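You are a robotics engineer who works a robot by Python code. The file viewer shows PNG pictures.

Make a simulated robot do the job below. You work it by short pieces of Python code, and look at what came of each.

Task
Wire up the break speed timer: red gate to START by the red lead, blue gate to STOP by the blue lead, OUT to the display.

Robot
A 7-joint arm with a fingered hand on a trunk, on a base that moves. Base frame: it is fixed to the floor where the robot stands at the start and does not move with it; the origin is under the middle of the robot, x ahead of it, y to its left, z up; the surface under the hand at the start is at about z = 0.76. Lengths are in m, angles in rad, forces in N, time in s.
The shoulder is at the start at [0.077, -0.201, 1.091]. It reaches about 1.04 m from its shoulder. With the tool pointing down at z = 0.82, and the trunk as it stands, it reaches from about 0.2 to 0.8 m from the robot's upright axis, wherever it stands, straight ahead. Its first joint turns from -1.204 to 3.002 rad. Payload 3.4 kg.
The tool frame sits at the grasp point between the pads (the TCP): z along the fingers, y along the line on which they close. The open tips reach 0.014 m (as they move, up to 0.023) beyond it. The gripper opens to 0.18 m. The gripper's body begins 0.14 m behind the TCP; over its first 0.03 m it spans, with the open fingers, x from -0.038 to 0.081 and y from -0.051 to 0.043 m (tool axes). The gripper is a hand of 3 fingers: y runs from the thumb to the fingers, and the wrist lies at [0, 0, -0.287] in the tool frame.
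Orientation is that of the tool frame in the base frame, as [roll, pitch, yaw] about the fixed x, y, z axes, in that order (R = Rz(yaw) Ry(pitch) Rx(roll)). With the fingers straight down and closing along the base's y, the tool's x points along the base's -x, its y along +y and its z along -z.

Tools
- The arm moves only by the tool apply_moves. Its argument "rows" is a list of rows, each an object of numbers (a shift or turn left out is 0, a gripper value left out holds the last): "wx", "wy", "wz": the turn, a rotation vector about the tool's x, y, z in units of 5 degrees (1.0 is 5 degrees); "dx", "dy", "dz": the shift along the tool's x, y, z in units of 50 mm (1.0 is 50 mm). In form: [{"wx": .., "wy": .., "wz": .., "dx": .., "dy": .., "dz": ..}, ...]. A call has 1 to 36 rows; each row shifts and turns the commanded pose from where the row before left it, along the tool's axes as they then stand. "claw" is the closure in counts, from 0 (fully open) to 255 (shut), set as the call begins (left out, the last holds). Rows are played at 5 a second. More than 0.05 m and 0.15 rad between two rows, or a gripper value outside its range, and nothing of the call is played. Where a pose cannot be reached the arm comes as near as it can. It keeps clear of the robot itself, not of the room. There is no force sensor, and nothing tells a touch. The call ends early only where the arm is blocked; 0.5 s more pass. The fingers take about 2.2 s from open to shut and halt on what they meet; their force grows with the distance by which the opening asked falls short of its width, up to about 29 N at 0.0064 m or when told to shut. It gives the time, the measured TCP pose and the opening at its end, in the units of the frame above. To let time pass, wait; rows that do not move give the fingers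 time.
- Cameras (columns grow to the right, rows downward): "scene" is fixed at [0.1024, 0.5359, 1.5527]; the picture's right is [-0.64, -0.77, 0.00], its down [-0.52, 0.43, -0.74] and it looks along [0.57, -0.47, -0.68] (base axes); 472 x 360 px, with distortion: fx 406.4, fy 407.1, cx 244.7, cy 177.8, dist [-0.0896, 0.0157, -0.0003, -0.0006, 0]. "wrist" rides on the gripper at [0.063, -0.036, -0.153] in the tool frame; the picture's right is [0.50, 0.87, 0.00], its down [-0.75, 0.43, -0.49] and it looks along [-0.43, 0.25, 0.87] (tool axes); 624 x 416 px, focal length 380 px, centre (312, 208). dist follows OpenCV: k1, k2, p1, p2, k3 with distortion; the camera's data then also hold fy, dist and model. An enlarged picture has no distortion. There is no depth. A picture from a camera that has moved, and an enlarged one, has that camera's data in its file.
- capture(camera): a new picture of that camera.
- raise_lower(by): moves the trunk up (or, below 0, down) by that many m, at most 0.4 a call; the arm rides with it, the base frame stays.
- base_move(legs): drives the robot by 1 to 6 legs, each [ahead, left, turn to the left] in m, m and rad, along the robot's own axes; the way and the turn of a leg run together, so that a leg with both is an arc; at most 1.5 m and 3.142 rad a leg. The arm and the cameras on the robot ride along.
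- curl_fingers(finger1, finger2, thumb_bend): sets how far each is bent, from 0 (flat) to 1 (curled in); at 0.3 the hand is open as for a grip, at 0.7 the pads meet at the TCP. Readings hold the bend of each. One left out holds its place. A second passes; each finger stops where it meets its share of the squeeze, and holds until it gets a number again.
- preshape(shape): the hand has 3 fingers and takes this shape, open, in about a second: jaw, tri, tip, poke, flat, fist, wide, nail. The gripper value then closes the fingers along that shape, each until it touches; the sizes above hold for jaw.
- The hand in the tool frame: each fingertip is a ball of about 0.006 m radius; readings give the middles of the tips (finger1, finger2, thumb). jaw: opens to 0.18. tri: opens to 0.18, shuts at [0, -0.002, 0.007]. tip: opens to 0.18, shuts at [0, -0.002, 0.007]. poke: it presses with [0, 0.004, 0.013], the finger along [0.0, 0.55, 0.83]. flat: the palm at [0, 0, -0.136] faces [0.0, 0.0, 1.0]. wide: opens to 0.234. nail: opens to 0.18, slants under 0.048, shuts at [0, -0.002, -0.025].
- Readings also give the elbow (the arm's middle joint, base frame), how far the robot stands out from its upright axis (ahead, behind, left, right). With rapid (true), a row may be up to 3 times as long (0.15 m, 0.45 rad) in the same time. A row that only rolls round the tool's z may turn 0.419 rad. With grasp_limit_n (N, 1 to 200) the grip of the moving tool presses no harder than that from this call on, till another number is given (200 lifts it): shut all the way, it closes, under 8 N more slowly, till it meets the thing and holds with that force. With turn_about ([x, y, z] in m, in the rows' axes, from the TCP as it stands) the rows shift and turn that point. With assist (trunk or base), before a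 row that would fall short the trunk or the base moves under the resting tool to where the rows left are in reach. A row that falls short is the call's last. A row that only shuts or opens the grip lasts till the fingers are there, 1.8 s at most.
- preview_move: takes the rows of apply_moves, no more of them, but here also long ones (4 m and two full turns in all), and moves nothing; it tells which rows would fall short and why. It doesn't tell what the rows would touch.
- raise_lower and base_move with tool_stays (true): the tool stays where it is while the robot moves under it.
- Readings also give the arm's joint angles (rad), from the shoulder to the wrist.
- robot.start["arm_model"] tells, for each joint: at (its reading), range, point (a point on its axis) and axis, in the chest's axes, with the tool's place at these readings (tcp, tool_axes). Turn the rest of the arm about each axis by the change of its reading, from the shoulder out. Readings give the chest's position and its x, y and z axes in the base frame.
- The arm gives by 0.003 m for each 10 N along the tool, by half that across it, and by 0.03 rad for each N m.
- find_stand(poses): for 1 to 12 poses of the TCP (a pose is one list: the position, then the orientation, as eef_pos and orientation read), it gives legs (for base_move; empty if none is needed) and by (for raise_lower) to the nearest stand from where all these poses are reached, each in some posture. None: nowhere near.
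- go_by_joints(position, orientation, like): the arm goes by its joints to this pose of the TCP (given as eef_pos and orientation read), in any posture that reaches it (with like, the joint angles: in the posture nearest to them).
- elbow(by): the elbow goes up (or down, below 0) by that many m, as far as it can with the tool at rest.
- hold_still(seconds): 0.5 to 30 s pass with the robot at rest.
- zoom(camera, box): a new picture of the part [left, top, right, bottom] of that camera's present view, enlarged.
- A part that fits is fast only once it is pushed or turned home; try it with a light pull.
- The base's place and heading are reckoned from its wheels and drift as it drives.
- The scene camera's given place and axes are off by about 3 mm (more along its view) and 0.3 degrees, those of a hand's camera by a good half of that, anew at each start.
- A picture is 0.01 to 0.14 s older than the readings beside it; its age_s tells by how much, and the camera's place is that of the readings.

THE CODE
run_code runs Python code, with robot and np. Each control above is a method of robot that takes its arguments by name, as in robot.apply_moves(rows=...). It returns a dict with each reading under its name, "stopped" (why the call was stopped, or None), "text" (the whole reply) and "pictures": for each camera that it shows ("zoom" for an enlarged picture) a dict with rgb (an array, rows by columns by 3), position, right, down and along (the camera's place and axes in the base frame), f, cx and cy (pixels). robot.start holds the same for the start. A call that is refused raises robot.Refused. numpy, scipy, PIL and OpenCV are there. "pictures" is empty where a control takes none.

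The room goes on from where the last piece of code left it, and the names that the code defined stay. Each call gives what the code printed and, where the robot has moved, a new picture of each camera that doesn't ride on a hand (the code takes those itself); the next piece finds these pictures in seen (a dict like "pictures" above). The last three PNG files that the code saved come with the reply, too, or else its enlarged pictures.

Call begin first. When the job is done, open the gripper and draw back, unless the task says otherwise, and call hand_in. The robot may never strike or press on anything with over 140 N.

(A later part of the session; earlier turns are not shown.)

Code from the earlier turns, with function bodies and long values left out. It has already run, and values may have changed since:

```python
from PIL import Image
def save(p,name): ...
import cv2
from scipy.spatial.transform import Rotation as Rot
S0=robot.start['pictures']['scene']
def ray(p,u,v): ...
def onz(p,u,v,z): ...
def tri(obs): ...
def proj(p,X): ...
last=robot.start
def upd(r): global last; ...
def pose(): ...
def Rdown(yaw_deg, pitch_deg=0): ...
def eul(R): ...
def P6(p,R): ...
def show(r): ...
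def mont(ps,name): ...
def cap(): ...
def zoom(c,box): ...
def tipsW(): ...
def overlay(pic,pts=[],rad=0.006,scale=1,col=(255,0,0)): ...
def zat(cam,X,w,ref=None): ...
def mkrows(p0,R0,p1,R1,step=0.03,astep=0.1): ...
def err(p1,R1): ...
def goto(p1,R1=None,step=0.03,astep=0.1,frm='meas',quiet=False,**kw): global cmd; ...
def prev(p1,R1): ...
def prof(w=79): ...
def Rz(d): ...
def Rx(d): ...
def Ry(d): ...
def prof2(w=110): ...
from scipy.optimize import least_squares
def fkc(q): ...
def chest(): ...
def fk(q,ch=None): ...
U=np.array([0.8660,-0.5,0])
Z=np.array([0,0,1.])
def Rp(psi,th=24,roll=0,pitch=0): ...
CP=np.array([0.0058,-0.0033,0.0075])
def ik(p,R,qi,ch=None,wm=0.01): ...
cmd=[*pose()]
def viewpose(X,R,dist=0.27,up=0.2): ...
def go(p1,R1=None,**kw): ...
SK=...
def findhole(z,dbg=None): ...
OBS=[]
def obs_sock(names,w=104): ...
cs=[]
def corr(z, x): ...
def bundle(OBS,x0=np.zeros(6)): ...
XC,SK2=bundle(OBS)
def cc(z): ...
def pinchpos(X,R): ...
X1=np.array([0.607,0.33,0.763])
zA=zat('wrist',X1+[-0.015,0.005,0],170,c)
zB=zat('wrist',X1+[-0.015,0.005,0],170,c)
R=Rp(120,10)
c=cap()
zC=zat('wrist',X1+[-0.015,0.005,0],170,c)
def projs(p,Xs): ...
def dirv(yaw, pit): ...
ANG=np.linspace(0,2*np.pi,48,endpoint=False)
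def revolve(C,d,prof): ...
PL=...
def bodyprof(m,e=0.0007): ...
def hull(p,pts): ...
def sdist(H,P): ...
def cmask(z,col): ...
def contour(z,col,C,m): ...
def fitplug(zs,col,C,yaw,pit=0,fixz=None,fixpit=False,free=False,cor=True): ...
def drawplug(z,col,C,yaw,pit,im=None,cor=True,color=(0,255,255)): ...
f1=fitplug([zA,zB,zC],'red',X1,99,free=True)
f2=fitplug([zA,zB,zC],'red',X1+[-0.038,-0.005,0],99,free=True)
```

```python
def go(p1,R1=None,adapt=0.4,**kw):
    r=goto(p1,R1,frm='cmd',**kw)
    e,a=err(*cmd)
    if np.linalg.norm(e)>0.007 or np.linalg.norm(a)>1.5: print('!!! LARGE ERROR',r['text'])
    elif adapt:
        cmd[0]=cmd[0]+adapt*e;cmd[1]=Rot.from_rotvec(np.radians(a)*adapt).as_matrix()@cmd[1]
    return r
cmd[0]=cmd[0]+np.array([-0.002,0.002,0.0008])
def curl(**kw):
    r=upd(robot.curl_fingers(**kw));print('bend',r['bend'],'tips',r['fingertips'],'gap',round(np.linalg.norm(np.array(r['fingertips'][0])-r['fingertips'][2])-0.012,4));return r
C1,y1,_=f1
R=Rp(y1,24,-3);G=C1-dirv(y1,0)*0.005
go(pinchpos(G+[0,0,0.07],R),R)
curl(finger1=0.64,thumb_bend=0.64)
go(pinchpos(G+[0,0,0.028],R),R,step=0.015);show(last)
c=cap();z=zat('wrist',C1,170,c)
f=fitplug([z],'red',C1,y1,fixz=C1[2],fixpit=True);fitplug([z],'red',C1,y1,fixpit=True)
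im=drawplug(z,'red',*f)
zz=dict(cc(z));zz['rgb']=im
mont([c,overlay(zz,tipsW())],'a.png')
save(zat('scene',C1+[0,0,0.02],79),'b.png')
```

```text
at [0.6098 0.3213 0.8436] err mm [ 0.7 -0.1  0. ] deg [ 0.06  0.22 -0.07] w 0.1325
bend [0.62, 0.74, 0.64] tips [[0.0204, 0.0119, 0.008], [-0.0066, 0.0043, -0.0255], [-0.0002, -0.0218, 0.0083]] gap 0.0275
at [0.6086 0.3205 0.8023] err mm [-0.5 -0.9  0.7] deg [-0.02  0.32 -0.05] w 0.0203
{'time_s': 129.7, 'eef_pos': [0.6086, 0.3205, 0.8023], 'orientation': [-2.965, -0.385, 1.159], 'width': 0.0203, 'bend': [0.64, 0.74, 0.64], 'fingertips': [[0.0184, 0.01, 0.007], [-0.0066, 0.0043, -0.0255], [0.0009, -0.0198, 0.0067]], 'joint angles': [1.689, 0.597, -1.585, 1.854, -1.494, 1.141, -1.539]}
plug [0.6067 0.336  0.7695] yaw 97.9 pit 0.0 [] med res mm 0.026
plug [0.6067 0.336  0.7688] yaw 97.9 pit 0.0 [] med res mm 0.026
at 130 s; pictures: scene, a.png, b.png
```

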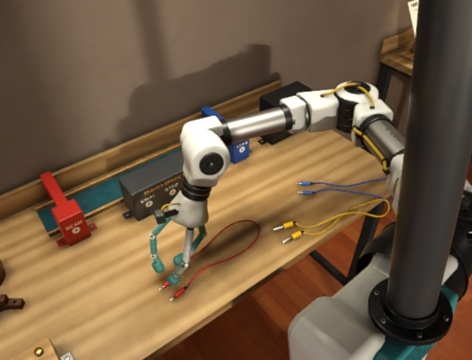

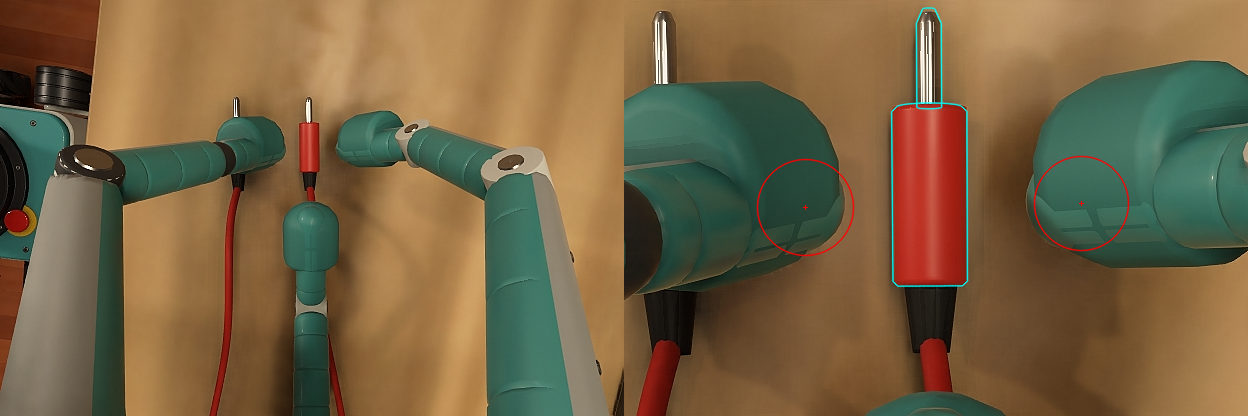

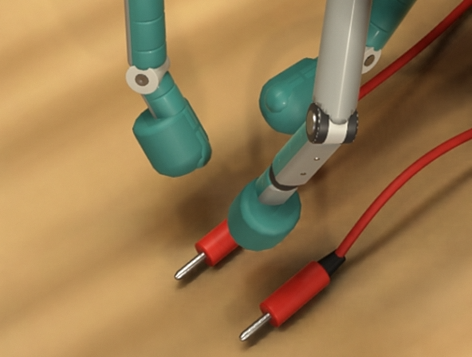

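```python
def pinchW():
    p,R=pose();return p+R@CP
def lower(hs,G,R,thr=0.0014):
    for h in hs:
        go(pinchpos(G+[0,0,h],R),R,step=0.006,adapt=0,quiet=True)
        e,a=err(*cmd);print(h,'pinch h',np.round((pinchW()-G)*1000,1),'ang',np.round(a,2),last['fingertips'])
        if e[2]>thr and h<0.009: break
lower([0.016,0.010,0.008,0.0065,0.005,0.0035,0.002,0.0005],G,R)
c=cap();z=zat('wrist',C1,170,c)
f=fitplug([z],'red',C1,y1,fixpit=True)
mont([c,drawplug(z,'red',*f)],'a.png')
save(zat('scene',C1+[0,0,0.01],79),'b.png')
```

```text
0.016 pinch h [ 0.4  2.5 15.1] ang [-0.04  0.27 -0.07] [[0.0184, 0.01, 0.007], [-0.0066, 0.0043, -0.0255], [0.0009, -0.0198, 0.0067]]
0.01 pinch h [ 0.9  0.9 10.2] ang [-0.02  0.32 -0.05] [[0.0184, 0.01, 0.007], [-0.0066, 0.0043, -0.0255], [0.0009, -0.0198, 0.0067]]
0.008 pinch h [0.2 1.4 8.4] ang [-0.02  0.32 -0.05] [[0.0184, 0.01, 0.007], [-0.0066, 0.0043, -0.0255], [0.0009, -0.0198, 0.0067]]
0.0065 pinch h [-1.2  2.1  5.3] ang [-0.04  0.27 -0.07] [[0.0184, 0.01, 0.007], [-0.0066, 0.0043, -0.0255], [0.0009, -0.0198, 0.0067]]
0.005 pinch h [1.7 1.4 3.9] ang [-0.04  0.27 -0.07] [[0.0184, 0.01, 0.007], [-0.0066, 0.0043, -0.0255], [0.0009, -0.0198, 0.0067]]
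0.0035 pinch h [1.8 1.3 3.6] ang [-0.04  0.27 -0.07] [[0.0184, 0.01, 0.007], [-0.0066, 0.0043, -0.0255], [0.0009, -0.0198, 0.0067]]
0.002 pinch h [0.4 1.4 1.6] ang [-0.04  0.27 -0.07] [[0.0184, 0.01, 0.007], [-0.0066, 0.0043, -0.0255], [0.0009, -0.0198, 0.0067]]
0.0005 pinch h [0.2 0.8 0.2] ang [-0.04  0.27 -0.07] [[0.0184, 0.01, 0.007], [-0.0066, 0.0043, -0.0255], [0.0009, -0.0198, 0.0067]]
plug [0.6077 0.3339 0.7683] yaw 98.1 pit 0.0 [] med res mm 0.045
at 134 s; pictures: scene, a.png, b.png
```

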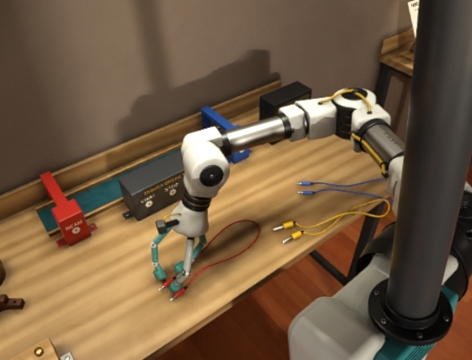

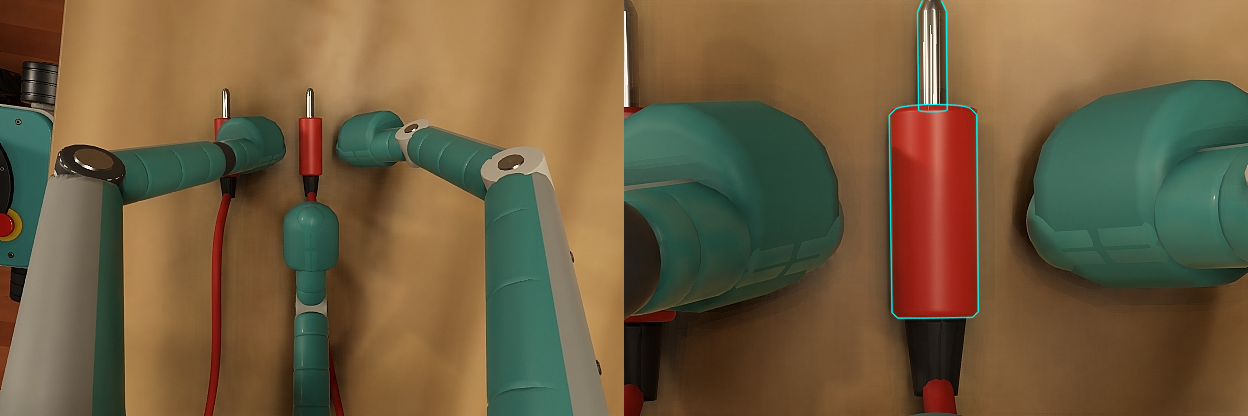

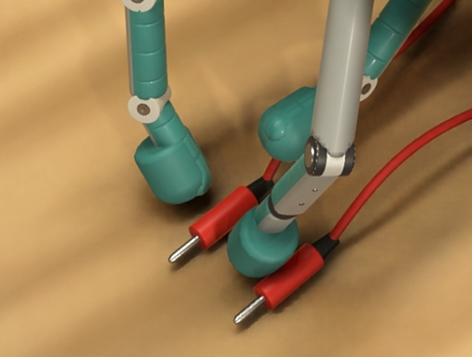

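```python
def relplug(col,C,yaw,w=150,pit=0,**kw):
    c=cap();z=zat('wrist',C,w,c);f=fitplug([z],col,C,yaw,pit,**kw)
    p,R=pose();print('  in tool',np.round(R.T@(f[0]-p)*1000,2),' rel pinch (world)',np.round((f[0]-pinchW())*1000,2))
    return f,z,c
for h in [-0.0005,-0.0015,-0.0025,-0.0035,-0.0045,-0.0055]:
    lower([h],G,R);f,z,c=relplug('red',C1,y1,fixpit=True)
    if err(*cmd)[0][2]>0.002: break
mont([c,drawplug(z,'red',*f)],'a.png')
save(zat('scene',C1+[0,0,0.01],79),'b.png')
```

```text
-0.0005 pinch h [-0.2  1.8 -2.1] ang [ 0.02  0.13 -0.17] [[0.0184, 0.01, 0.007], [-0.0066, 0.0043, -0.0255], [0.0009, -0.0198, 0.0067]]
plug [0.6088 0.336  0.7703] yaw 97.8 pit 0.0 [] med res mm 0.029
  in tool [10.32 -4.15  6.37]  rel pinch (world) [0.9  3.65 2.87]
-0.0015 pinch h [ 0.1  0.4 -2.1] ang [-0.03  0.15 -0.17] [[0.0184, 0.01, 0.007], [-0.0066, 0.0043, -0.0255], [0.0009, -0.0198, 0.0067]]
plug [0.6084 0.3343 0.7695] yaw 97.6 pit 0.0 [] med res mm 0.052
  in tool [ 9.55 -4.67  6.93]  rel pinch (world) [0.13 3.41 2.15]
-0.0025 pinch h [ 0.2  0.2 -2. ] ang [-0.    0.08 -0.19] [[0.0184, 0.01, 0.007], [-0.0066, 0.0043, -0.0255], [0.0009, -0.0198, 0.0067]]
plug [0.6081 0.3362 0.7701] yaw 97.6 pit 0.0 [] med res mm 0.042
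  in tool [11.36 -5.8   7.36]  rel pinch (world) [-0.25  5.5   2.62]
-0.0035 pinch h [ 1.5 -0.  -3.8] ang [-0.1   0.   -0.23] [[0.0184, 0.01, 0.007], [-0.0066, 0.0043, -0.0255], [0.0003, -0.018, 0.0056]]
plug [0.6071 0.3365 0.7691] yaw 97.9 pit 0.0 [] med res mm 0.052
  in tool [11.3  -8.22  6.82]  rel pinch (world) [-2.52  6.04  3.47]
-0.0045 pinch h [ 1.1  0.9 -3.2] ang [ 0.07  0.1  -0.17] [[0.0184, 0.01, 0.007], [-0.0066, 0.0043, -0.0255], [-0.0001, -0.022, 0.0068]]
plug [0.6113 0.3363 0.7684] yaw 97.7 pit -0.0 [] med res mm 0.052
  in tool [11.5  -3.32  7.59]  rel pinch (world) [2.1  4.87 2.08]
-0.0055 pinch h [-2.8  2.6 -2.8] ang [0.17 0.47 0.04] [[0.017, 0.0099, 0.0072], [-0.0066, 0.0043, -0.0255], [-0.0002, -0.0181, 0.0068]]
plug [0.6104 0.3368 0.7684] yaw 97.8 pit 0.0 [] med res mm 0.077
  in tool [11.43 -0.16  7.32]  rel pinch (world) [5.01 3.66 1.77]
at 139 s; pictures: scene, a.png, b.png
```

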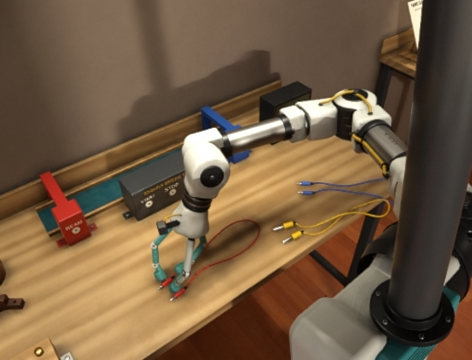

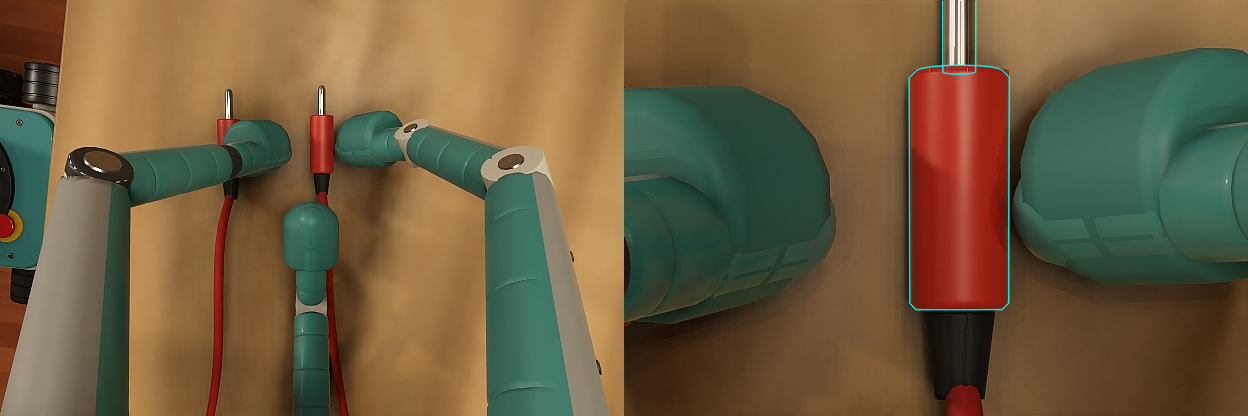

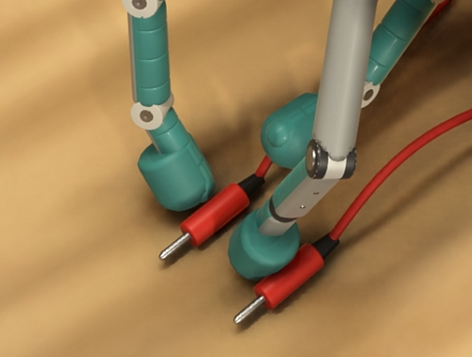

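```python
lower([0.003],G,R,thr=1);lower([-0.001],G,R,thr=1)
f,z,c=relplug('red',C1,y1,fixpit=True)
r=upd(robot.apply_moves(rows=[{}],grasp_limit_n=12));show(r)
curl(finger1=0.70,thumb_bend=0.70);r=upd(robot.hold_still(seconds=0.7));show(r)
f,z,c=relplug('red',C1,y1)
mont([c,drawplug(z,'red',*f)],'a.png')
save(zat('scene',C1+[0,0,0.01],79),'b.png')
```

```text
0.003 pinch h [ 0.6 -1.   1.9] ang [-0.26 -0.1  -0.13] [[0.017, 0.0099, 0.0072], [-0.0066, 0.0043, -0.0255], [-0.0001, -0.019, 0.0075]]
-0.001 pinch h [ 1.1 -1.1 -2.4] ang [-0.22  0.   -0.08] [[0.017, 0.0099, 0.0072], [-0.0066, 0.0043, -0.0255], [-0.0001, -0.019, 0.0075]]
plug [0.6114 0.3365 0.7685] yaw 97.8 pit -0.0 [] med res mm 0.037
  in tool [13.15 -3.9   8.99]  rel pinch (world) [2.14 7.05 1.49]
{'time_s': 141.8, 'eef_pos': [0.6097, 0.3208, 0.7713], 'orientation': [-2.974, -0.384, 1.161], 'width': 0.0194, 'bend': [0.64, 0.74, 0.64], 'fingertips': [[0.017, 0.0099, 0.0072], [-0.0066, 0.0043, -0.0255], [-0.0001, -0.019, 0.0075]], 'joint angles': [1.66, 0.592, -1.621, 1.845, -1.538, 1.1, -1.543]}
bend [0.68, 0.74, 0.69] tips [[0.0072, 0.0071, 0.0081], [-0.0066, 0.0043, -0.0255], [0.0007, -0.0097, 0.0083]] gap 0.006
{'time_s': 143.9, 'eef_pos': [0.6101, 0.3219, 0.7749], 'orientation': [-2.972, -0.386, 1.161], 'width': 0.0028, 'bend': [0.68, 0.74, 0.69], 'fingertips': [[0.0081, 0.0056, 0.0074], [-0.0066, 0.0043, -0.0255], [0.0007, -0.0097, 0.0083]], 'joint angles': [1.662, 0.592, -1.62, 1.845, -1.534, 1.098, -1.545]}
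plug [0.6086 0.3327 0.746 ] yaw 94.1 pit -3.3 [] med res mm 1.207
  in tool [-2.25 -0.5  30.8 ]  rel pinch (world) [ -0.53   1.72 -24.74]
at 144 s; pictures: scene, a.png, b.png
```

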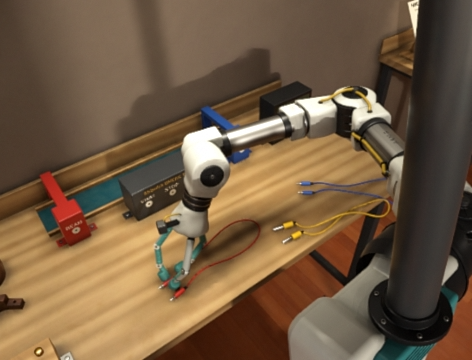

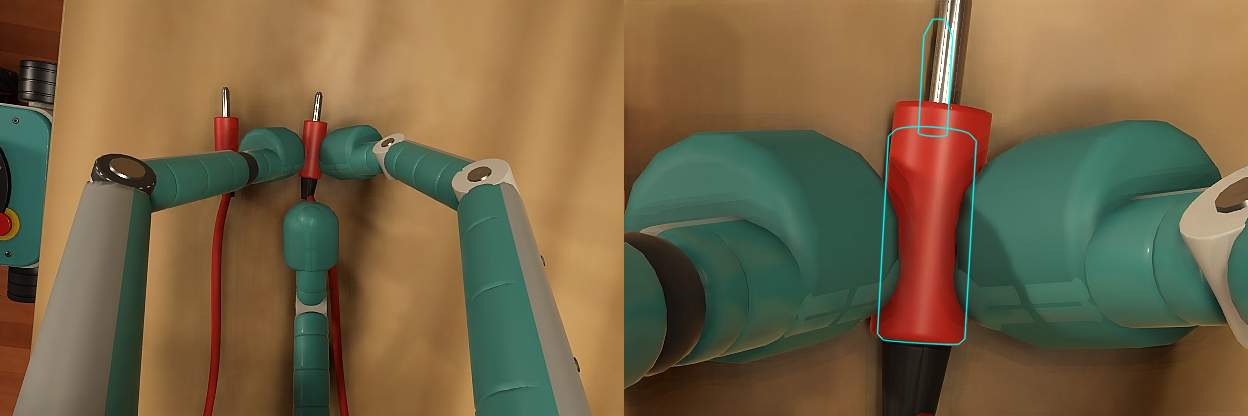

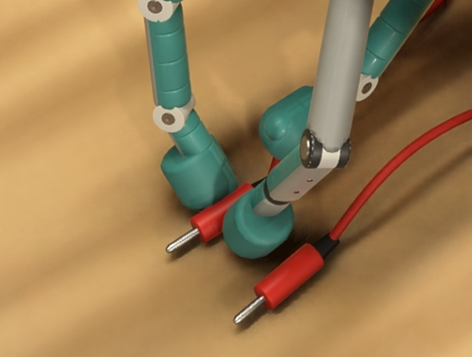

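```python
lower([0.004,0.012,0.02],G,R,thr=1);show(last)
c=cap();z=zat('wrist',pinchW(),150,c)
mont([c,z],'a.png')
save(zat('scene',C1+[0,0,0.01],79),'b.png')
```

```text
0.004 pinch h [ 0.8 -1.   4.1] ang [-0.26 -0.1  -0.13] [[0.0081, 0.0056, 0.0074], [-0.0066, 0.0043, -0.0255], [0.0005, -0.0093, 0.0086]]
0.012 pinch h [ 1.3  1.4 10.2] ang [-0.26 -0.1  -0.13] [[0.0081, 0.0056, 0.0074], [-0.0066, 0.0043, -0.0255], [0.0005, -0.0093, 0.0086]]
0.02 pinch h [ 0.4  1.1 19. ] ang [-0.26 -0.1  -0.13] [[0.0081, 0.0056, 0.0074], [-0.0066, 0.0043, -0.0255], [0.0005, -0.0093, 0.0086]]
{'time_s': 146.4, 'eef_pos': [0.6095, 0.3226, 0.7926], 'orientation': [-2.974, -0.384, 1.161], 'width': 0.0024, 'bend': [0.68, 0.74, 0.69], 'fingertips': [[0.0081, 0.0056, 0.0074], [-0.0066, 0.0043, -0.0255], [0.0005, -0.0093, 0.0086]], 'joint angles': [1.686, 0.592, -1.6, 1.852, -1.511, 1.126, -1.536]}
at 146 s; pictures: scene, a.png, b.png
```

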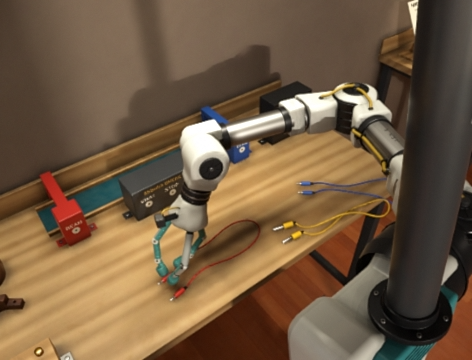

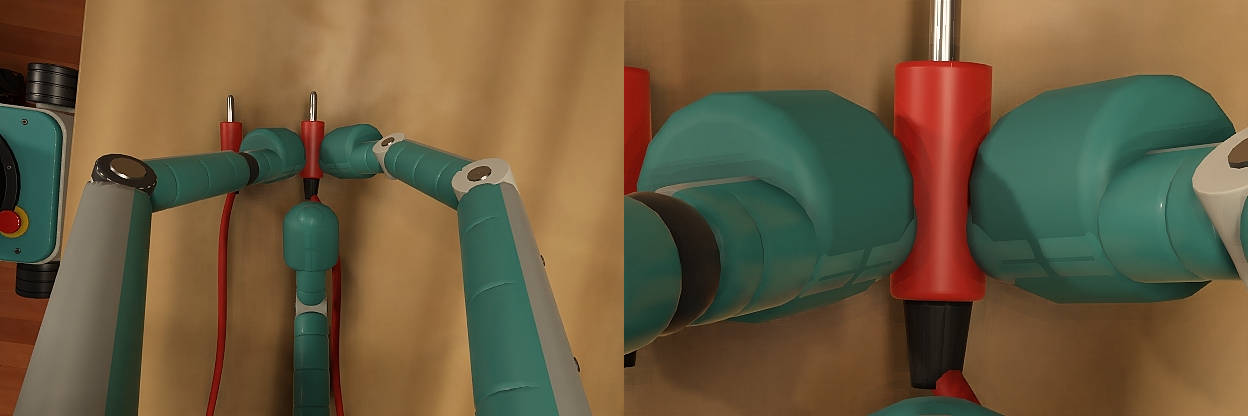

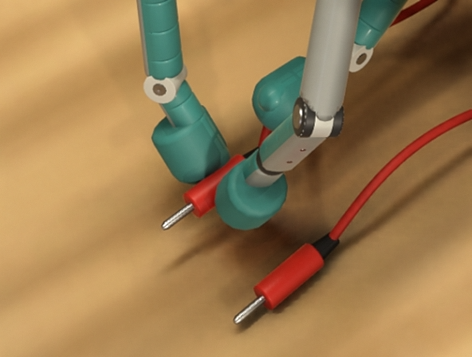

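```python
def contour(z,col,C,m):
    M=cmask(z,col);d=(C-z['position'])@z['along'];k=int(m['r']*z['f']/d*0.85)|1
    M=cv2.morphologyEx(M,cv2.MORPH_CLOSE,np.ones((3,3),np.uint8))
    M2=cv2.morphologyEx(M,cv2.MORPH_OPEN,cv2.getStructuringElement(cv2.MORPH_ELLIPSE,(k,k)))
    M2=cv2.dilate(M2,np.ones((k//4|1,k//4|1),np.uint8))&M
    cs,_=cv2.findContours(M2,cv2.RETR_EXTERNAL,cv2.CHAIN_APPROX_NONE);uv=proj(z,C)
    c=min([c for c in cs if len(c)>20],key=lambda c:np.linalg.norm(c[:,0].mean(0)-uv))[:,0]
    im=np.asarray(z['rgb']).astype(float);teal=((im[...,1]>1.15*im[...,0]+2)&(im[...,1]>0.85*im[...,2])).astype(np.uint8)
    teal=cv2.morphologyEx(teal,cv2.MORPH_OPEN,np.ones((3,3),np.uint8))
    teal=cv2.dilate(teal,np.ones((13,13),np.uint8))
    h,w=teal.shape;ok=(teal[c[:,1],c[:,0]]==0)&(c[:,0]>1)&(c[:,1]>1)&(c[:,0]<w-2)&(c[:,1]<h-2)
    return c[ok].astype(float)
go(pinchpos(G+[0,0,0.05],R),R,step=0.01)
def inhand(col,w=130,**kw):
    p,R=pose();f0=R@(np.cos(np.radians(24))*U+np.sin(np.radians(24))*Z)
    yaw=np.degrees(np.arctan2(f0[1],f0[0]));pit=np.degrees(np.arcsin(f0[2]))
    C=pinchW()+f0*0.005
    c=cap();z=zat('wrist',C+f0*0.006,w,c);f=fitplug([z],col,C,yaw,pit,**kw)
    Rn=Rz(yaw);print('  rel pinch fwd,left,up mm',np.round(Rn.T@(f[0]-pinchW())*1000,2),'dyaw',round(f[1]-yaw,1),'dpit',round(f[2]-pit,1))
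    return f,z,c
f,z,c=inhand('red');
r=upd(robot.hold_still(seconds=5));show(r)
f,z,c=inhand('red')
mont([c,drawplug(z,'red',*f)],'a.png')
zs=zat('scene',pinchW(),79);save(zs,'b.png')
```

```text
at [0.61   0.322  0.8215] err mm [ 0.9  0.6 -2.1] deg [-0.34 -0.12 -0.15] w 0.0026
plug [0.6095 0.3313 0.8134] yaw 96.4 pit 6.3 [] med res mm 0.511
  rel pinch fwd,left,up mm [ 0.13 -0.52 -3.96] dyaw -1.3 dpit 6.7
{'time_s': 152.5, 'eef_pos': [0.6102, 0.3221, 0.8217], 'orientation': [-2.975, -0.386, 1.161], 'width': 0.0026, 'bend': [0.68, 0.74, 0.69], 'fingertips': [[0.0081, 0.0056, 0.0074], [-0.0066, 0.0043, -0.0255], [0.0005, -0.0093, 0.0086]], 'joint angles': [1.723, 0.592, -1.567, 1.857, -1.47, 1.169, -1.527]}
plug [0.6096 0.3319 0.8138] yaw 96.4 pit 6.5 [] med res mm 0.261
  rel pinch fwd,left,up mm [ 0.67 -0.43 -3.78] dyaw -1.3 dpit 6.7
at 153 s; pictures: scene, a.png, b.png
```

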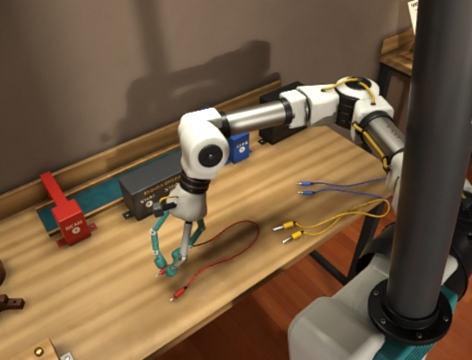

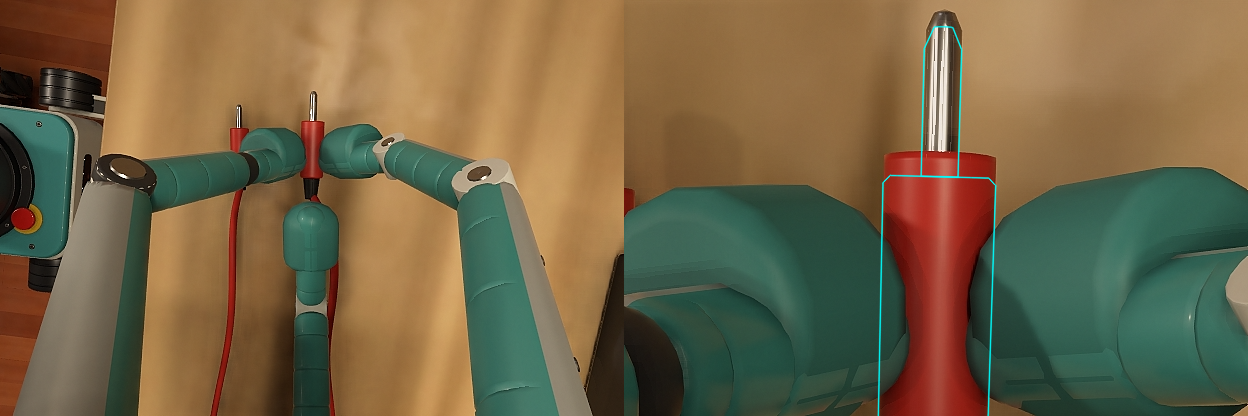

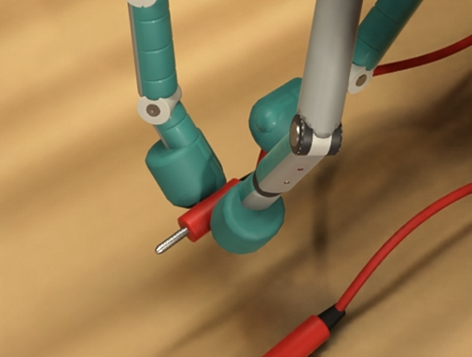

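```python
def inhand(col,box=[236,84,388,185],**kw):
    p,R=pose();f0=R@(np.cos(np.radians(24))*U+np.sin(np.radians(24))*Z)
    yaw=np.degrees(np.arctan2(f0[1],f0[0]));pit=np.degrees(np.arcsin(f0[2]))
    C=pinchW()+f0*0.004+[0,0,-0.003]
    z=zoom('wrist',box);f=fitplug([z],col,C,yaw,pit,**kw)
    Rn=Rz(yaw);print('  rel pinch fwd,left,up mm',np.round(Rn.T@(f[0]-pinchW())*1000,2),'dyaw',round(f[1]-yaw,1),'dpit',round(f[2]-pit,1))
    im=drawplug(z,col,*f)
    for u,v in contour(cc(z),col,C,PL[col]): im[int(v),int(u)]=(255,255,0)
    return f,z,cv2.resize(im,None,fx=1.7,fy=1.7,interpolation=cv2.INTER_CUBIC)
f,z,im=inhand('red');Image.fromarray(im).save('a.png')
print(z['f'],z['rgb'].shape)
```

```text
plug [0.6094 0.3337 0.814 ] yaw 96.2 pit 3.2 [] med res mm 0.069
  rel pinch fwd,left,up mm [ 2.45 -0.48 -3.56] dyaw -1.6 dpit 3.4
1559.6 (416, 624, 3)
at 153 s; pictures: a.png
```

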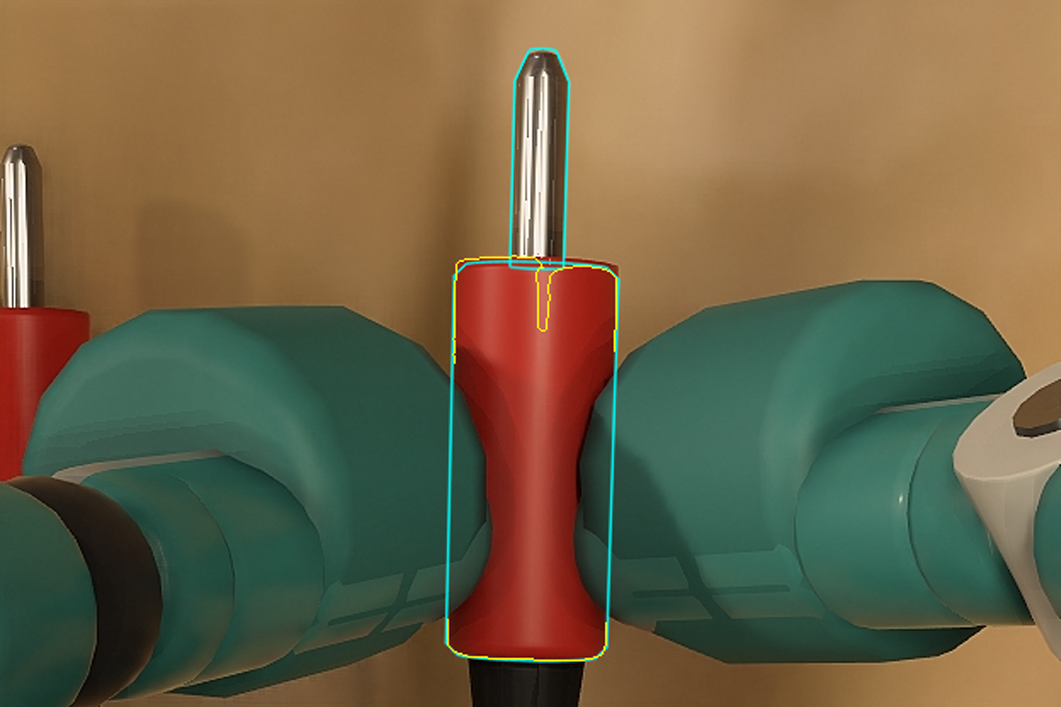

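```python
def cmask(z,col):
    im=np.asarray(z['rgb']).astype(float)+3;r,g,b=im[...,0],im[...,1],im[...,2]
    if col=='red': return (((r>1.9*g)|((r>1.5*g)&(b>0.72*g)))&(r>40)).astype(np.uint8)
    if col=='blue': return ((b>1.2*g)&(b>1.25*r)&(b>25)).astype(np.uint8)
    if col=='yellow': return ((b<0.3*g)&(g>0.6*r)&(r>70)).astype(np.uint8)
f,z,im=inhand('red');Image.fromarray(im).save('a.png')
zs=zat('scene',f[0],50)
big=cv2.resize(np.asarray(zs['rgb']).astype(np.uint8),None,fx=2,fy=2,interpolation=cv2.INTER_CUBIC);Image.fromarray(big).save('b.png')
for pit in [-6,-3,0,3,6,9]:
    a=proj(zs,f[0]+dirv(f[1],pit)*0.027)*2;b=proj(zs,f[0]-dirv(f[1],pit)*0.013)*2;print(pit,a,b,np.degrees(np.arctan2(*(a-b)[::-1])),np.linalg.norm(a-b))
```

```text
plug [0.6093 0.3337 0.8161] yaw 96.2 pit 2.8 [] med res mm 0.063
  rel pinch fwd,left,up mm [ 2.5  -0.39 -1.39] dyaw -1.5 dpit 3.0
-6 [302.0159 511.6636] [568.4967 287.2113] 139.89313425093852 348.4118625259461
-3 [299.4925 505.2571] [569.5384 290.3509] 141.48674617923336 345.1223618199019
0 [297.4749 498.4289] [570.3439 293.6742] 143.11627330811638 341.1480102488341
3 [295.9705 491.1971] [570.9114 297.172 ] 144.7894780906611 336.5088714834545
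6 [294.9854 483.5813] [571.2397 300.8348] 146.5147389111525 331.22921295863506
9 [294.5239 475.6025] [571.3283 304.6524] 148.30117491788747 325.33772077727167
at 153 s; pictures: a.png, b.png
```

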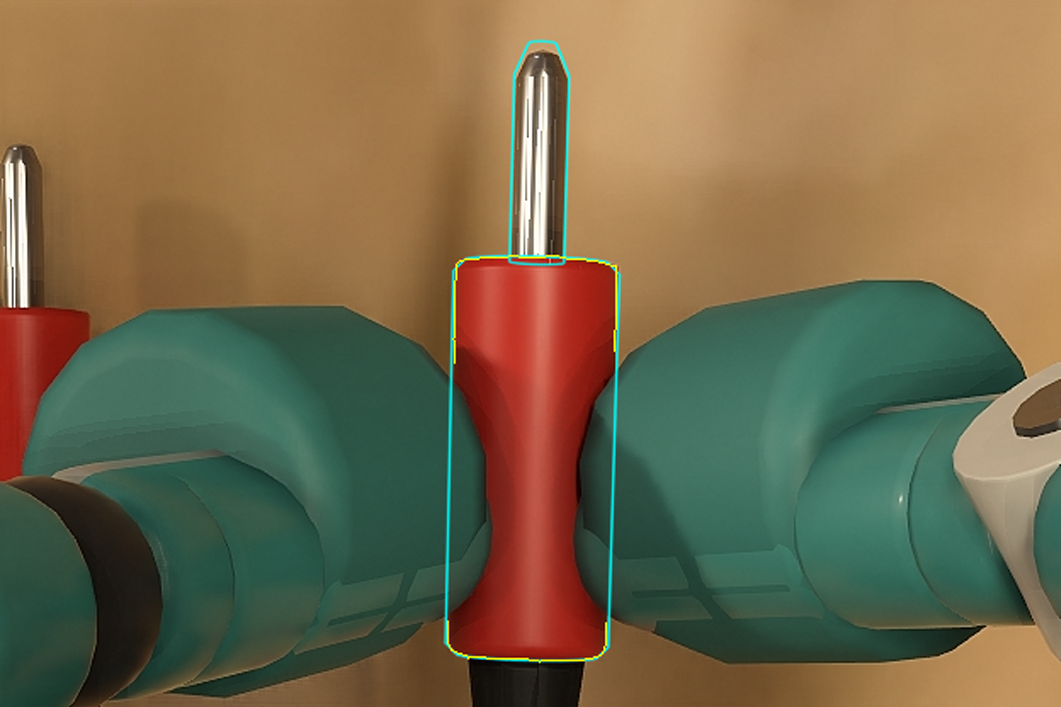

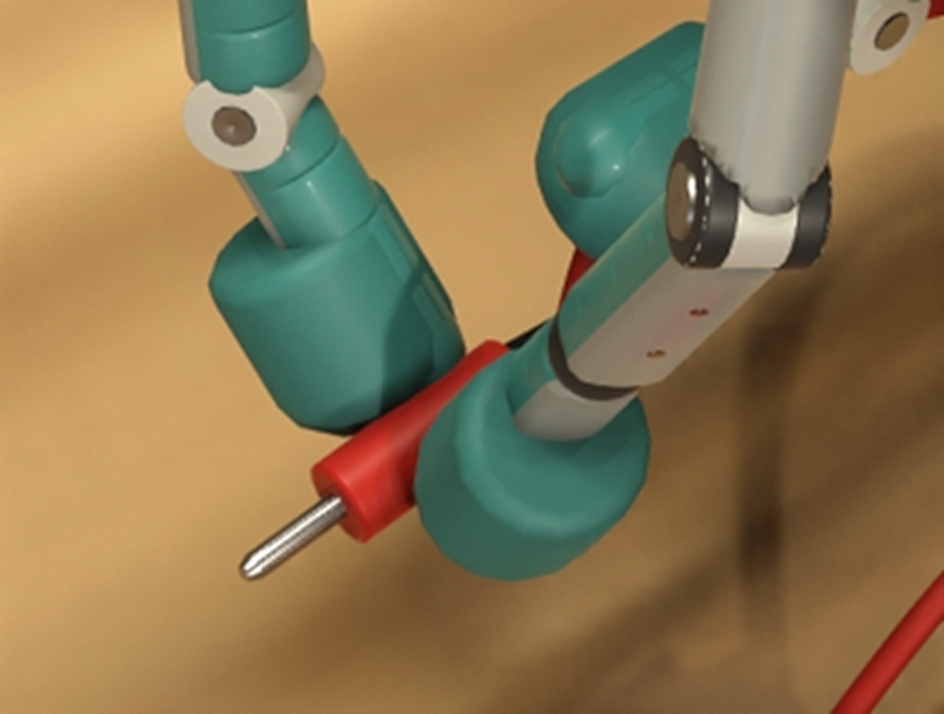

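```python
for n in ['rg','st','sp','ou']:
    ds=[]
    for o in OBS:
        if o[0]==n:
            w=cc(o[1]);d=(SK[n]-w['position'])@w['along'];v=SK[n]-w['position'];v/=np.linalg.norm(v)
            ds.append(round(max(o[4])*d/w['f']*1000,2))
    print(n,ds)
def sethold(f):
    global Ph,Dh
    p,R=pose();Ph=R.T@(f[0]-p);Dh=R.T@dirv(f[1],f[2]);print('Ph',Ph,'Dh',Dh)
sethold(f)
def Rplug(yaw,pit=0,roll=-3,th=24):
    R=Rp(yaw,th,roll);d=R@Dh;t=dirv(yaw,pit)
    ax=np.cross(d,t);s=np.linalg.norm(ax)
    return Rot.from_rotvec(ax/s*np.arcsin(s)).as_matrix()@R if s>1e-9 else R
def tipoff(col): return PL[col]['L']/2+PL[col]['pl']
def tcp_for_tip(T,R,col): return np.array(T)-R@(Ph+Dh*tipoff(col))
R=Rplug(50);go(tcp_for_tip([0.71,0.42,0.83],R,'red'),R,step=0.012,astep=0.06)
R=Rplug(0);go(tcp_for_tip(SK['rg']+[-0.03,0,0.003],R,'red'),R,step=0.012,astep=0.06);show(last)
f,z,im=inhand('red');mont([cap(),z],'a.png')
save(zat('scene',SK['rg']+[-0.03,0,0],79),'b.png')
```

```text
rg [np.float64(23.2), np.float64(19.13), np.float64(19.19), np.float64(19.2), np.float64(19.25), np.float64(19.17), np.float64(19.52)]
st [np.float64(19.39), np.float64(19.46), np.float64(19.55), np.float64(19.31), np.float64(19.76), np.float64(20.09)]
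sp [np.float64(20.21), np.float64(19.58), np.float64(20.61), np.float64(20.08), np.float64(19.14), np.float64(21.16)]
ou [np.float64(22.84), np.float64(22.28), np.float64(21.93), np.float64(20.1)]
Ph [ 0.0074 -0.0039  0.0098] Dh [ 0.8223 -0.4414  0.3591]
at [0.6854 0.3904 0.8356] err mm [ 0.3 -0.4 -0.5] deg [ 0.3  -0.2  -0.03] w 0.0026
at [0.7828 0.4405 0.8154] err mm [-0.  -1.4 -0.8] deg [-0.35  0.05 -0.02] w 0.0019
{'time_s': 159.4, 'eef_pos': [0.7828, 0.4405, 0.8154], 'orientation': [-3.005, -0.344, -0.508], 'width': 0.0019, 'bend': [0.68, 0.74, 0.69], 'fingertips': [[0.0094, 0.0058, 0.0074], [-0.0066, 0.0043, -0.0255], [-0.0002, -0.0082, 0.0072]], 'joint angles': [1.855, -0.093, -1.677, 1.112, -1.798, 1.422, 0.147]}
plug [0.7971 0.4396 0.8084] yaw 4.5 pit 2.4 [] med res mm 0.065
  rel pinch fwd,left,up mm [ 5.33 -1.   -2.38] dyaw 3.0 dpit 5.5
at 160 s; pictures: scene, a.png, b.png
```

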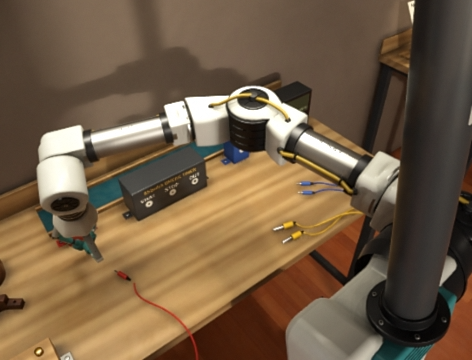

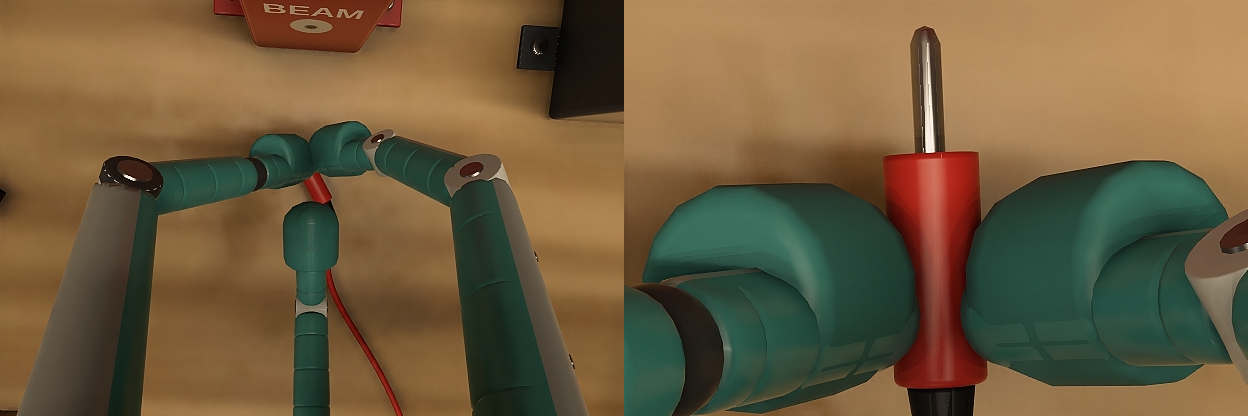

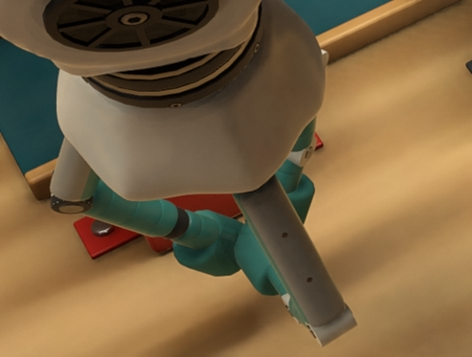

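```python
s=robot.capture(camera='scene')['pictures']['scene'];c=cap()
mont([s,c],'a.png')
save(zoom('scene',[90,240,250,360]),'b.png')
print(onz(S0,122,275,0.76),onz(S0,193,338,0.757))
```

```text
[0.6924 0.417  0.76  ] [0.4642 0.3747 0.757 ]
at 163 s; pictures: a.png, b.png
```

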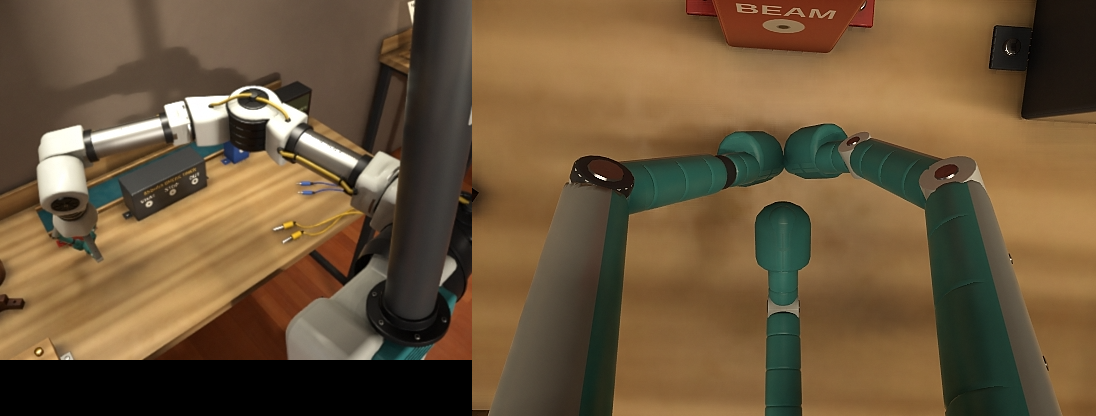

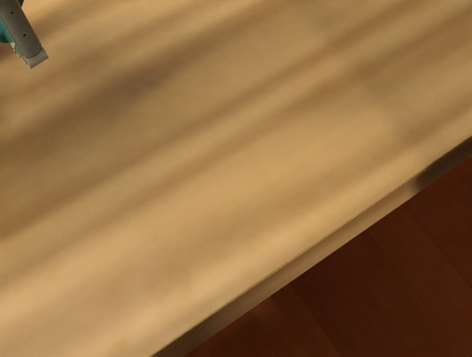

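```python
curl(finger1=0.3,thumb_bend=0.3)
go([0.74,0.44,0.92],Rp(0,24))
print(prev([0.50,0.45,0.92],Rp(0,10)))
go([0.50,0.45,0.92],Rp(0,10));show(last)
c=cap();save(c,'a.png')
```

```text
bend [0.51, 0.74, 0.38] tips [[0.0415, 0.0235, 0.0132], [-0.0066, 0.0043, -0.0255], [-0.0004, -0.0501, 0.0127]] gap 0.0727
at [0.7394 0.4392 0.92  ] err mm [-0.6 -0.8  0. ] deg [-0.02  0.01 -0.2 ] w 0.1517
every row is in reach
fingertips at the last pose, as now bent (base frame): [[0.549, 0.369, 0.922], [0.488, 0.452, 0.944], [0.55, 0.536, 0.922]]
at [0.5011 0.4525 0.9199] err mm [ 1.1  2.5 -0.1] deg [-0.11  0.19 -0.13] w 0.1517
{'time_s': 168.9, 'eef_pos': [0.5011, 0.4525, 0.9199], 'orientation': [-3.057, -0.149, -0.532], 'width': 0.1517, 'bend': [0.3, 0.74, 0.3], 'fingertips': [[0.0828, 0.0481, 0.0078], [-0.0066, 0.0043, -0.0255], [0.0005, -0.0971, 0.0071]], 'joint angles': [2.035, -0.093, -1.477, 1.691, -1.466, 1.646, 0.747]}
at 169 s; pictures: scene, a.png
```

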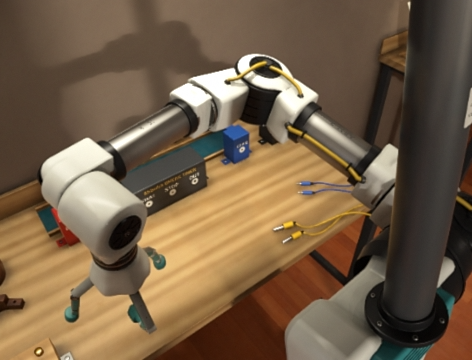

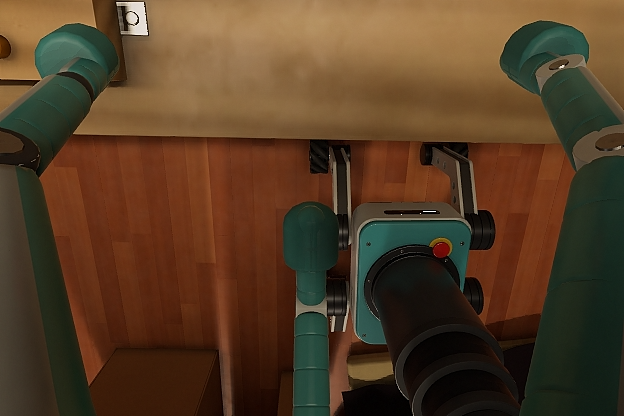

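```python
for uv in [(320,165),(440,155),(312,140),(217,400),(100,380),(400,375),(483,230),(473,300)]: print(uv,onz(c,*uv,0.0),onz(c,*uv,0.3))
print(onz(c,200,137,0.76),onz(c,540,143,0.76))
for pp,R in [([0.42,0.45,0.9],Rp(0,24)),([0.40,0.55,0.9],Rp(0,24)),([0.38,0.55,0.92],Rp(30,30)),([0.38,0.6,0.92],Rp(60,15))]:
    print(prev(pp,R))
```

```text
(320, 165) [0.2916 0.426  0.    ] [0.3621 0.433  0.3   ]
(440, 155) [0.3204 0.0794 0.    ] [0.3829 0.1823 0.3   ]
(312, 140) [0.3643 0.4492 0.    ] [0.4147 0.4498 0.3   ]
(217, 400) [-0.5946  0.8017  0.    ] [-0.2789  0.7048  0.3   ]
(100, 380) [-0.4994  1.2159  0.    ] [-0.21    1.0043  0.3   ]
(400, 375) [-0.4805  0.1336  0.    ] [-0.1964  0.2215  0.3   ]
(483, 230) [ 0.085  -0.0804  0.    ] [0.2126 0.0668 0.3   ]
(473, 300) [-0.1673 -0.085   0.    ] [0.0302 0.0634 0.3   ]
[0.4946 0.5458 0.76  ] [0.489  0.2557 0.76  ]
every row is in reach
fingertips at the last pose, as now bent (base frame): [[0.466, 0.366, 0.913], [0.402, 0.449, 0.92], [0.466, 0.533, 0.914]]
would fall short: row 3 (row 3: joint 2 at its end (1 is at the shoulder); short by 0.03 m and 0.052 rad; the last pose is in reach with the trunk moved by -0.1 m; with assist the robot looks for a place from which the rows are in reach)
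fingertips at the last pose, as now bent (base frame): [[0.446, 0.466, 0.914], [0.382, 0.549, 0.92], [0.446, 0.633, 0.914]]
every row is in reach
fingertips at the last pose, as now bent (base frame): [[0.46, 0.5, 0.939], [0.362, 0.54, 0.938], [0.377, 0.645, 0.939]]
every row is in reach
fingertips at the last pose, as now bent (base frame): [[0.475, 0.599, 0.926], [0.372, 0.587, 0.943], [0.331, 0.684, 0.927]]
at 169 s; pictures: scene
```

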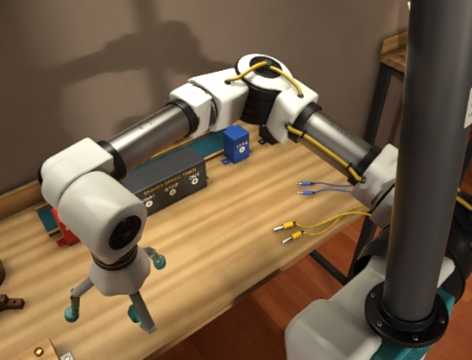

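```python
go([0.42,0.45,0.9],Rp(0,26));show(last)
c=cap();save(c,'a.png');print(c['position'])
z=zat('wrist',[0.42,0.38,0],260,c);save(z,'b.png')
```

```text
at [0.4194 0.4522 0.9016] err mm [-0.6  2.2  1.6] deg [ 0.07 -0.02 -0.14] w 0.1517
{'time_s': 170.3, 'eef_pos': [0.4194, 0.4522, 0.9016], 'orientation': [-2.901, -0.389, -0.574], 'width': 0.1517, 'bend': [0.3, 0.74, 0.3], 'fingertips': [[0.0828, 0.0481, 0.0078], [-0.0066, 0.0043, -0.0255], [0.0005, -0.0971, 0.0071]], 'joint angles': [2.175, -0.304, -1.496, 1.929, -1.581, 1.672, 1.185]}
[0.4187 0.451  1.0707]
at 170 s; pictures: scene, a.png, b.png
```

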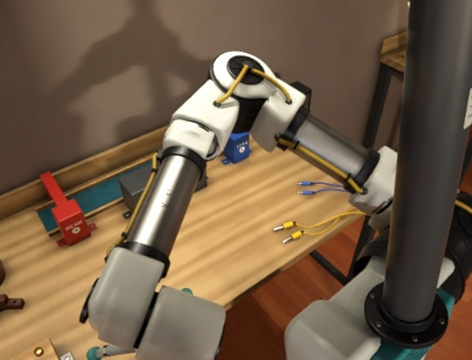

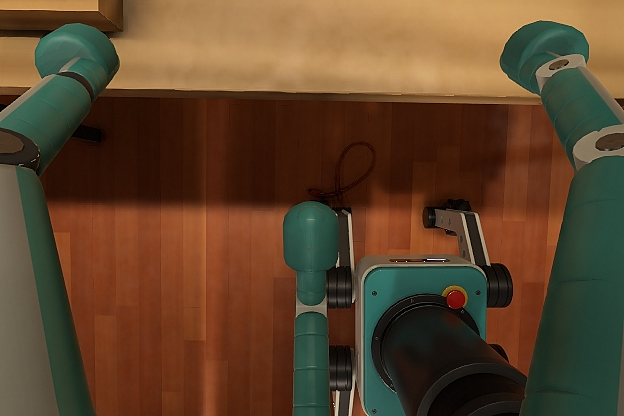

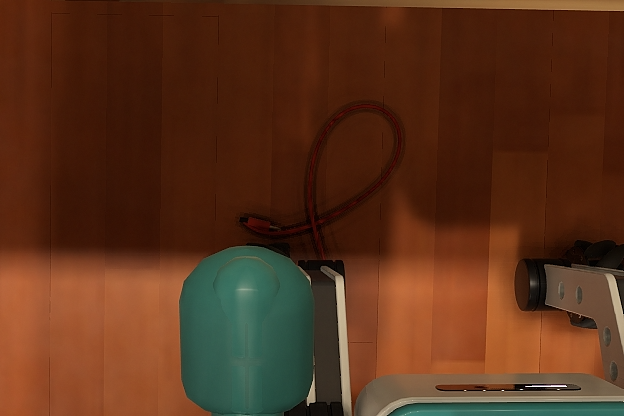

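```python
def bright(z,g=0.6):
    im=np.asarray(z['rgb'] if isinstance(z,dict) else z).astype(float)/255;return (255*im**g).astype(np.uint8)
go([0.42,0.36,0.9],Rp(0,26))
c1=cap();z1=zat('wrist',[0.42,0.37,0],190,c1);mont([bright(c1),bright(z1)],'a.png')
print(prev([0.44,0.45,0.92],Rp(0,-10)))
go([0.44,0.45,0.92],Rp(0,-10));show(last)
c2=cap();Image.fromarray(cv2.resize(bright(c2),None,fx=1.6,fy=1.6,interpolation=cv2.INTER_CUBIC)).save('b.png')
```

```text
at [0.4199 0.3705 0.8996] err mm [-0.1 10.5 -0.4] deg [ 0.35  0.01 -0.17] w 0.1517
!!! LARGE ERROR time_s: 171.5
eef_pos: [0.4199, 0.3705, 0.8996]
orientation: [-2.897, -0.386, -0.576]
width: 0.1517
shape: fingers
bend: [0.3, 0.74, 0.3]
fingertips: [[0.0828, 0.0481, 0.0078], [-0.0066, 0.0043, -0.0255], [0.0005, -0.0971, 0.0071]]
joint angles: [2.164, -0.141, -1.485, 2.171, -1.566, 1.679, 1.265]
elbow: [0.5422, 0.1327, 1.2406]
out of reach, approached as far as the arm can: row 4 (row 4: the arm would meet the robot's body; short by 0.01 m and 0.0 rad)
joints allow a turn about the tool's z of: [1.745, -4.189]
trunk travel left (down, up): [-0.203, 0.339]
robot x, y, heading: [0.1182, 0.2483, -0.003]
stands out: [0.512, 0.272, 0.261, 0.269]
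chest position: [0.182, 0.249, 1.0935]
chest axes: [[0.9808, 0.0001, -0.195], [0.0002, 1.0, 0.0015], [0.195, -0.0015, 0.9808]]
every row is in reach
fingertips at the last pose, as now bent (base frame): [[0.487, 0.366, 0.905], [0.437, 0.45, 0.946], [0.487, 0.533, 0.904]]
at [0.4426 0.4592 0.9187] err mm [ 2.6  9.2 -1.3] deg [-0.14 -0.05 -0.14] w 0.1517
!!! LARGE ERROR time_s: 173.4
eef_pos: [0.4426, 0.4592, 0.9187]
orientation: [3.052, 0.149, -0.533]
width: 0.1517
shape: fingers
bend: [0.3, 0.74, 0.3]
fingertips: [[0.0828, 0.0481, 0.0078], [-0.0066, 0.0043, -0.0255], [0.0005, -0.0971, 0.0071]]
joint angles: [1.902, -0.101, -1.433, 1.602, -1.26, 1.663, 0.695]
elbow: [0.5699, 0.1163, 1.1433]
joints allow a turn about the tool's z of: [3.316, -3.665]
trunk travel left (down, up): [-0.203, 0.339]
robot x, y, heading: [0.1182, 0.2483, -0.003]
stands out: [0.525, 0.271, 0.303, 0.266]
chest position: [0.1815, 0.2486, 1.0935]
chest axes: [[0.9807, -0.0001, -0.1955], [0.0003, 1.0, 0.0007], [0.1955, -0.0008, 0.9807]]
{'time_s': 173.4, 'eef_pos': [0.4426, 0.4592, 0.9187], 'orientation': [3.052, 0.149, -0.533], 'width': 0.1517, 'bend': [0.3, 0.74, 0.3], 'fingertips': [[0.0828, 0.0481, 0.0078], [-0.0066, 0.0043, -0.0255], [0.0005, -0.0971, 0.0071]], 'joint angles': [1.902, -0.101, -1.433, 1.602, -1.26, 1.663, 0.695]}
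at 173 s; pictures: scene, a.png, b.png
```

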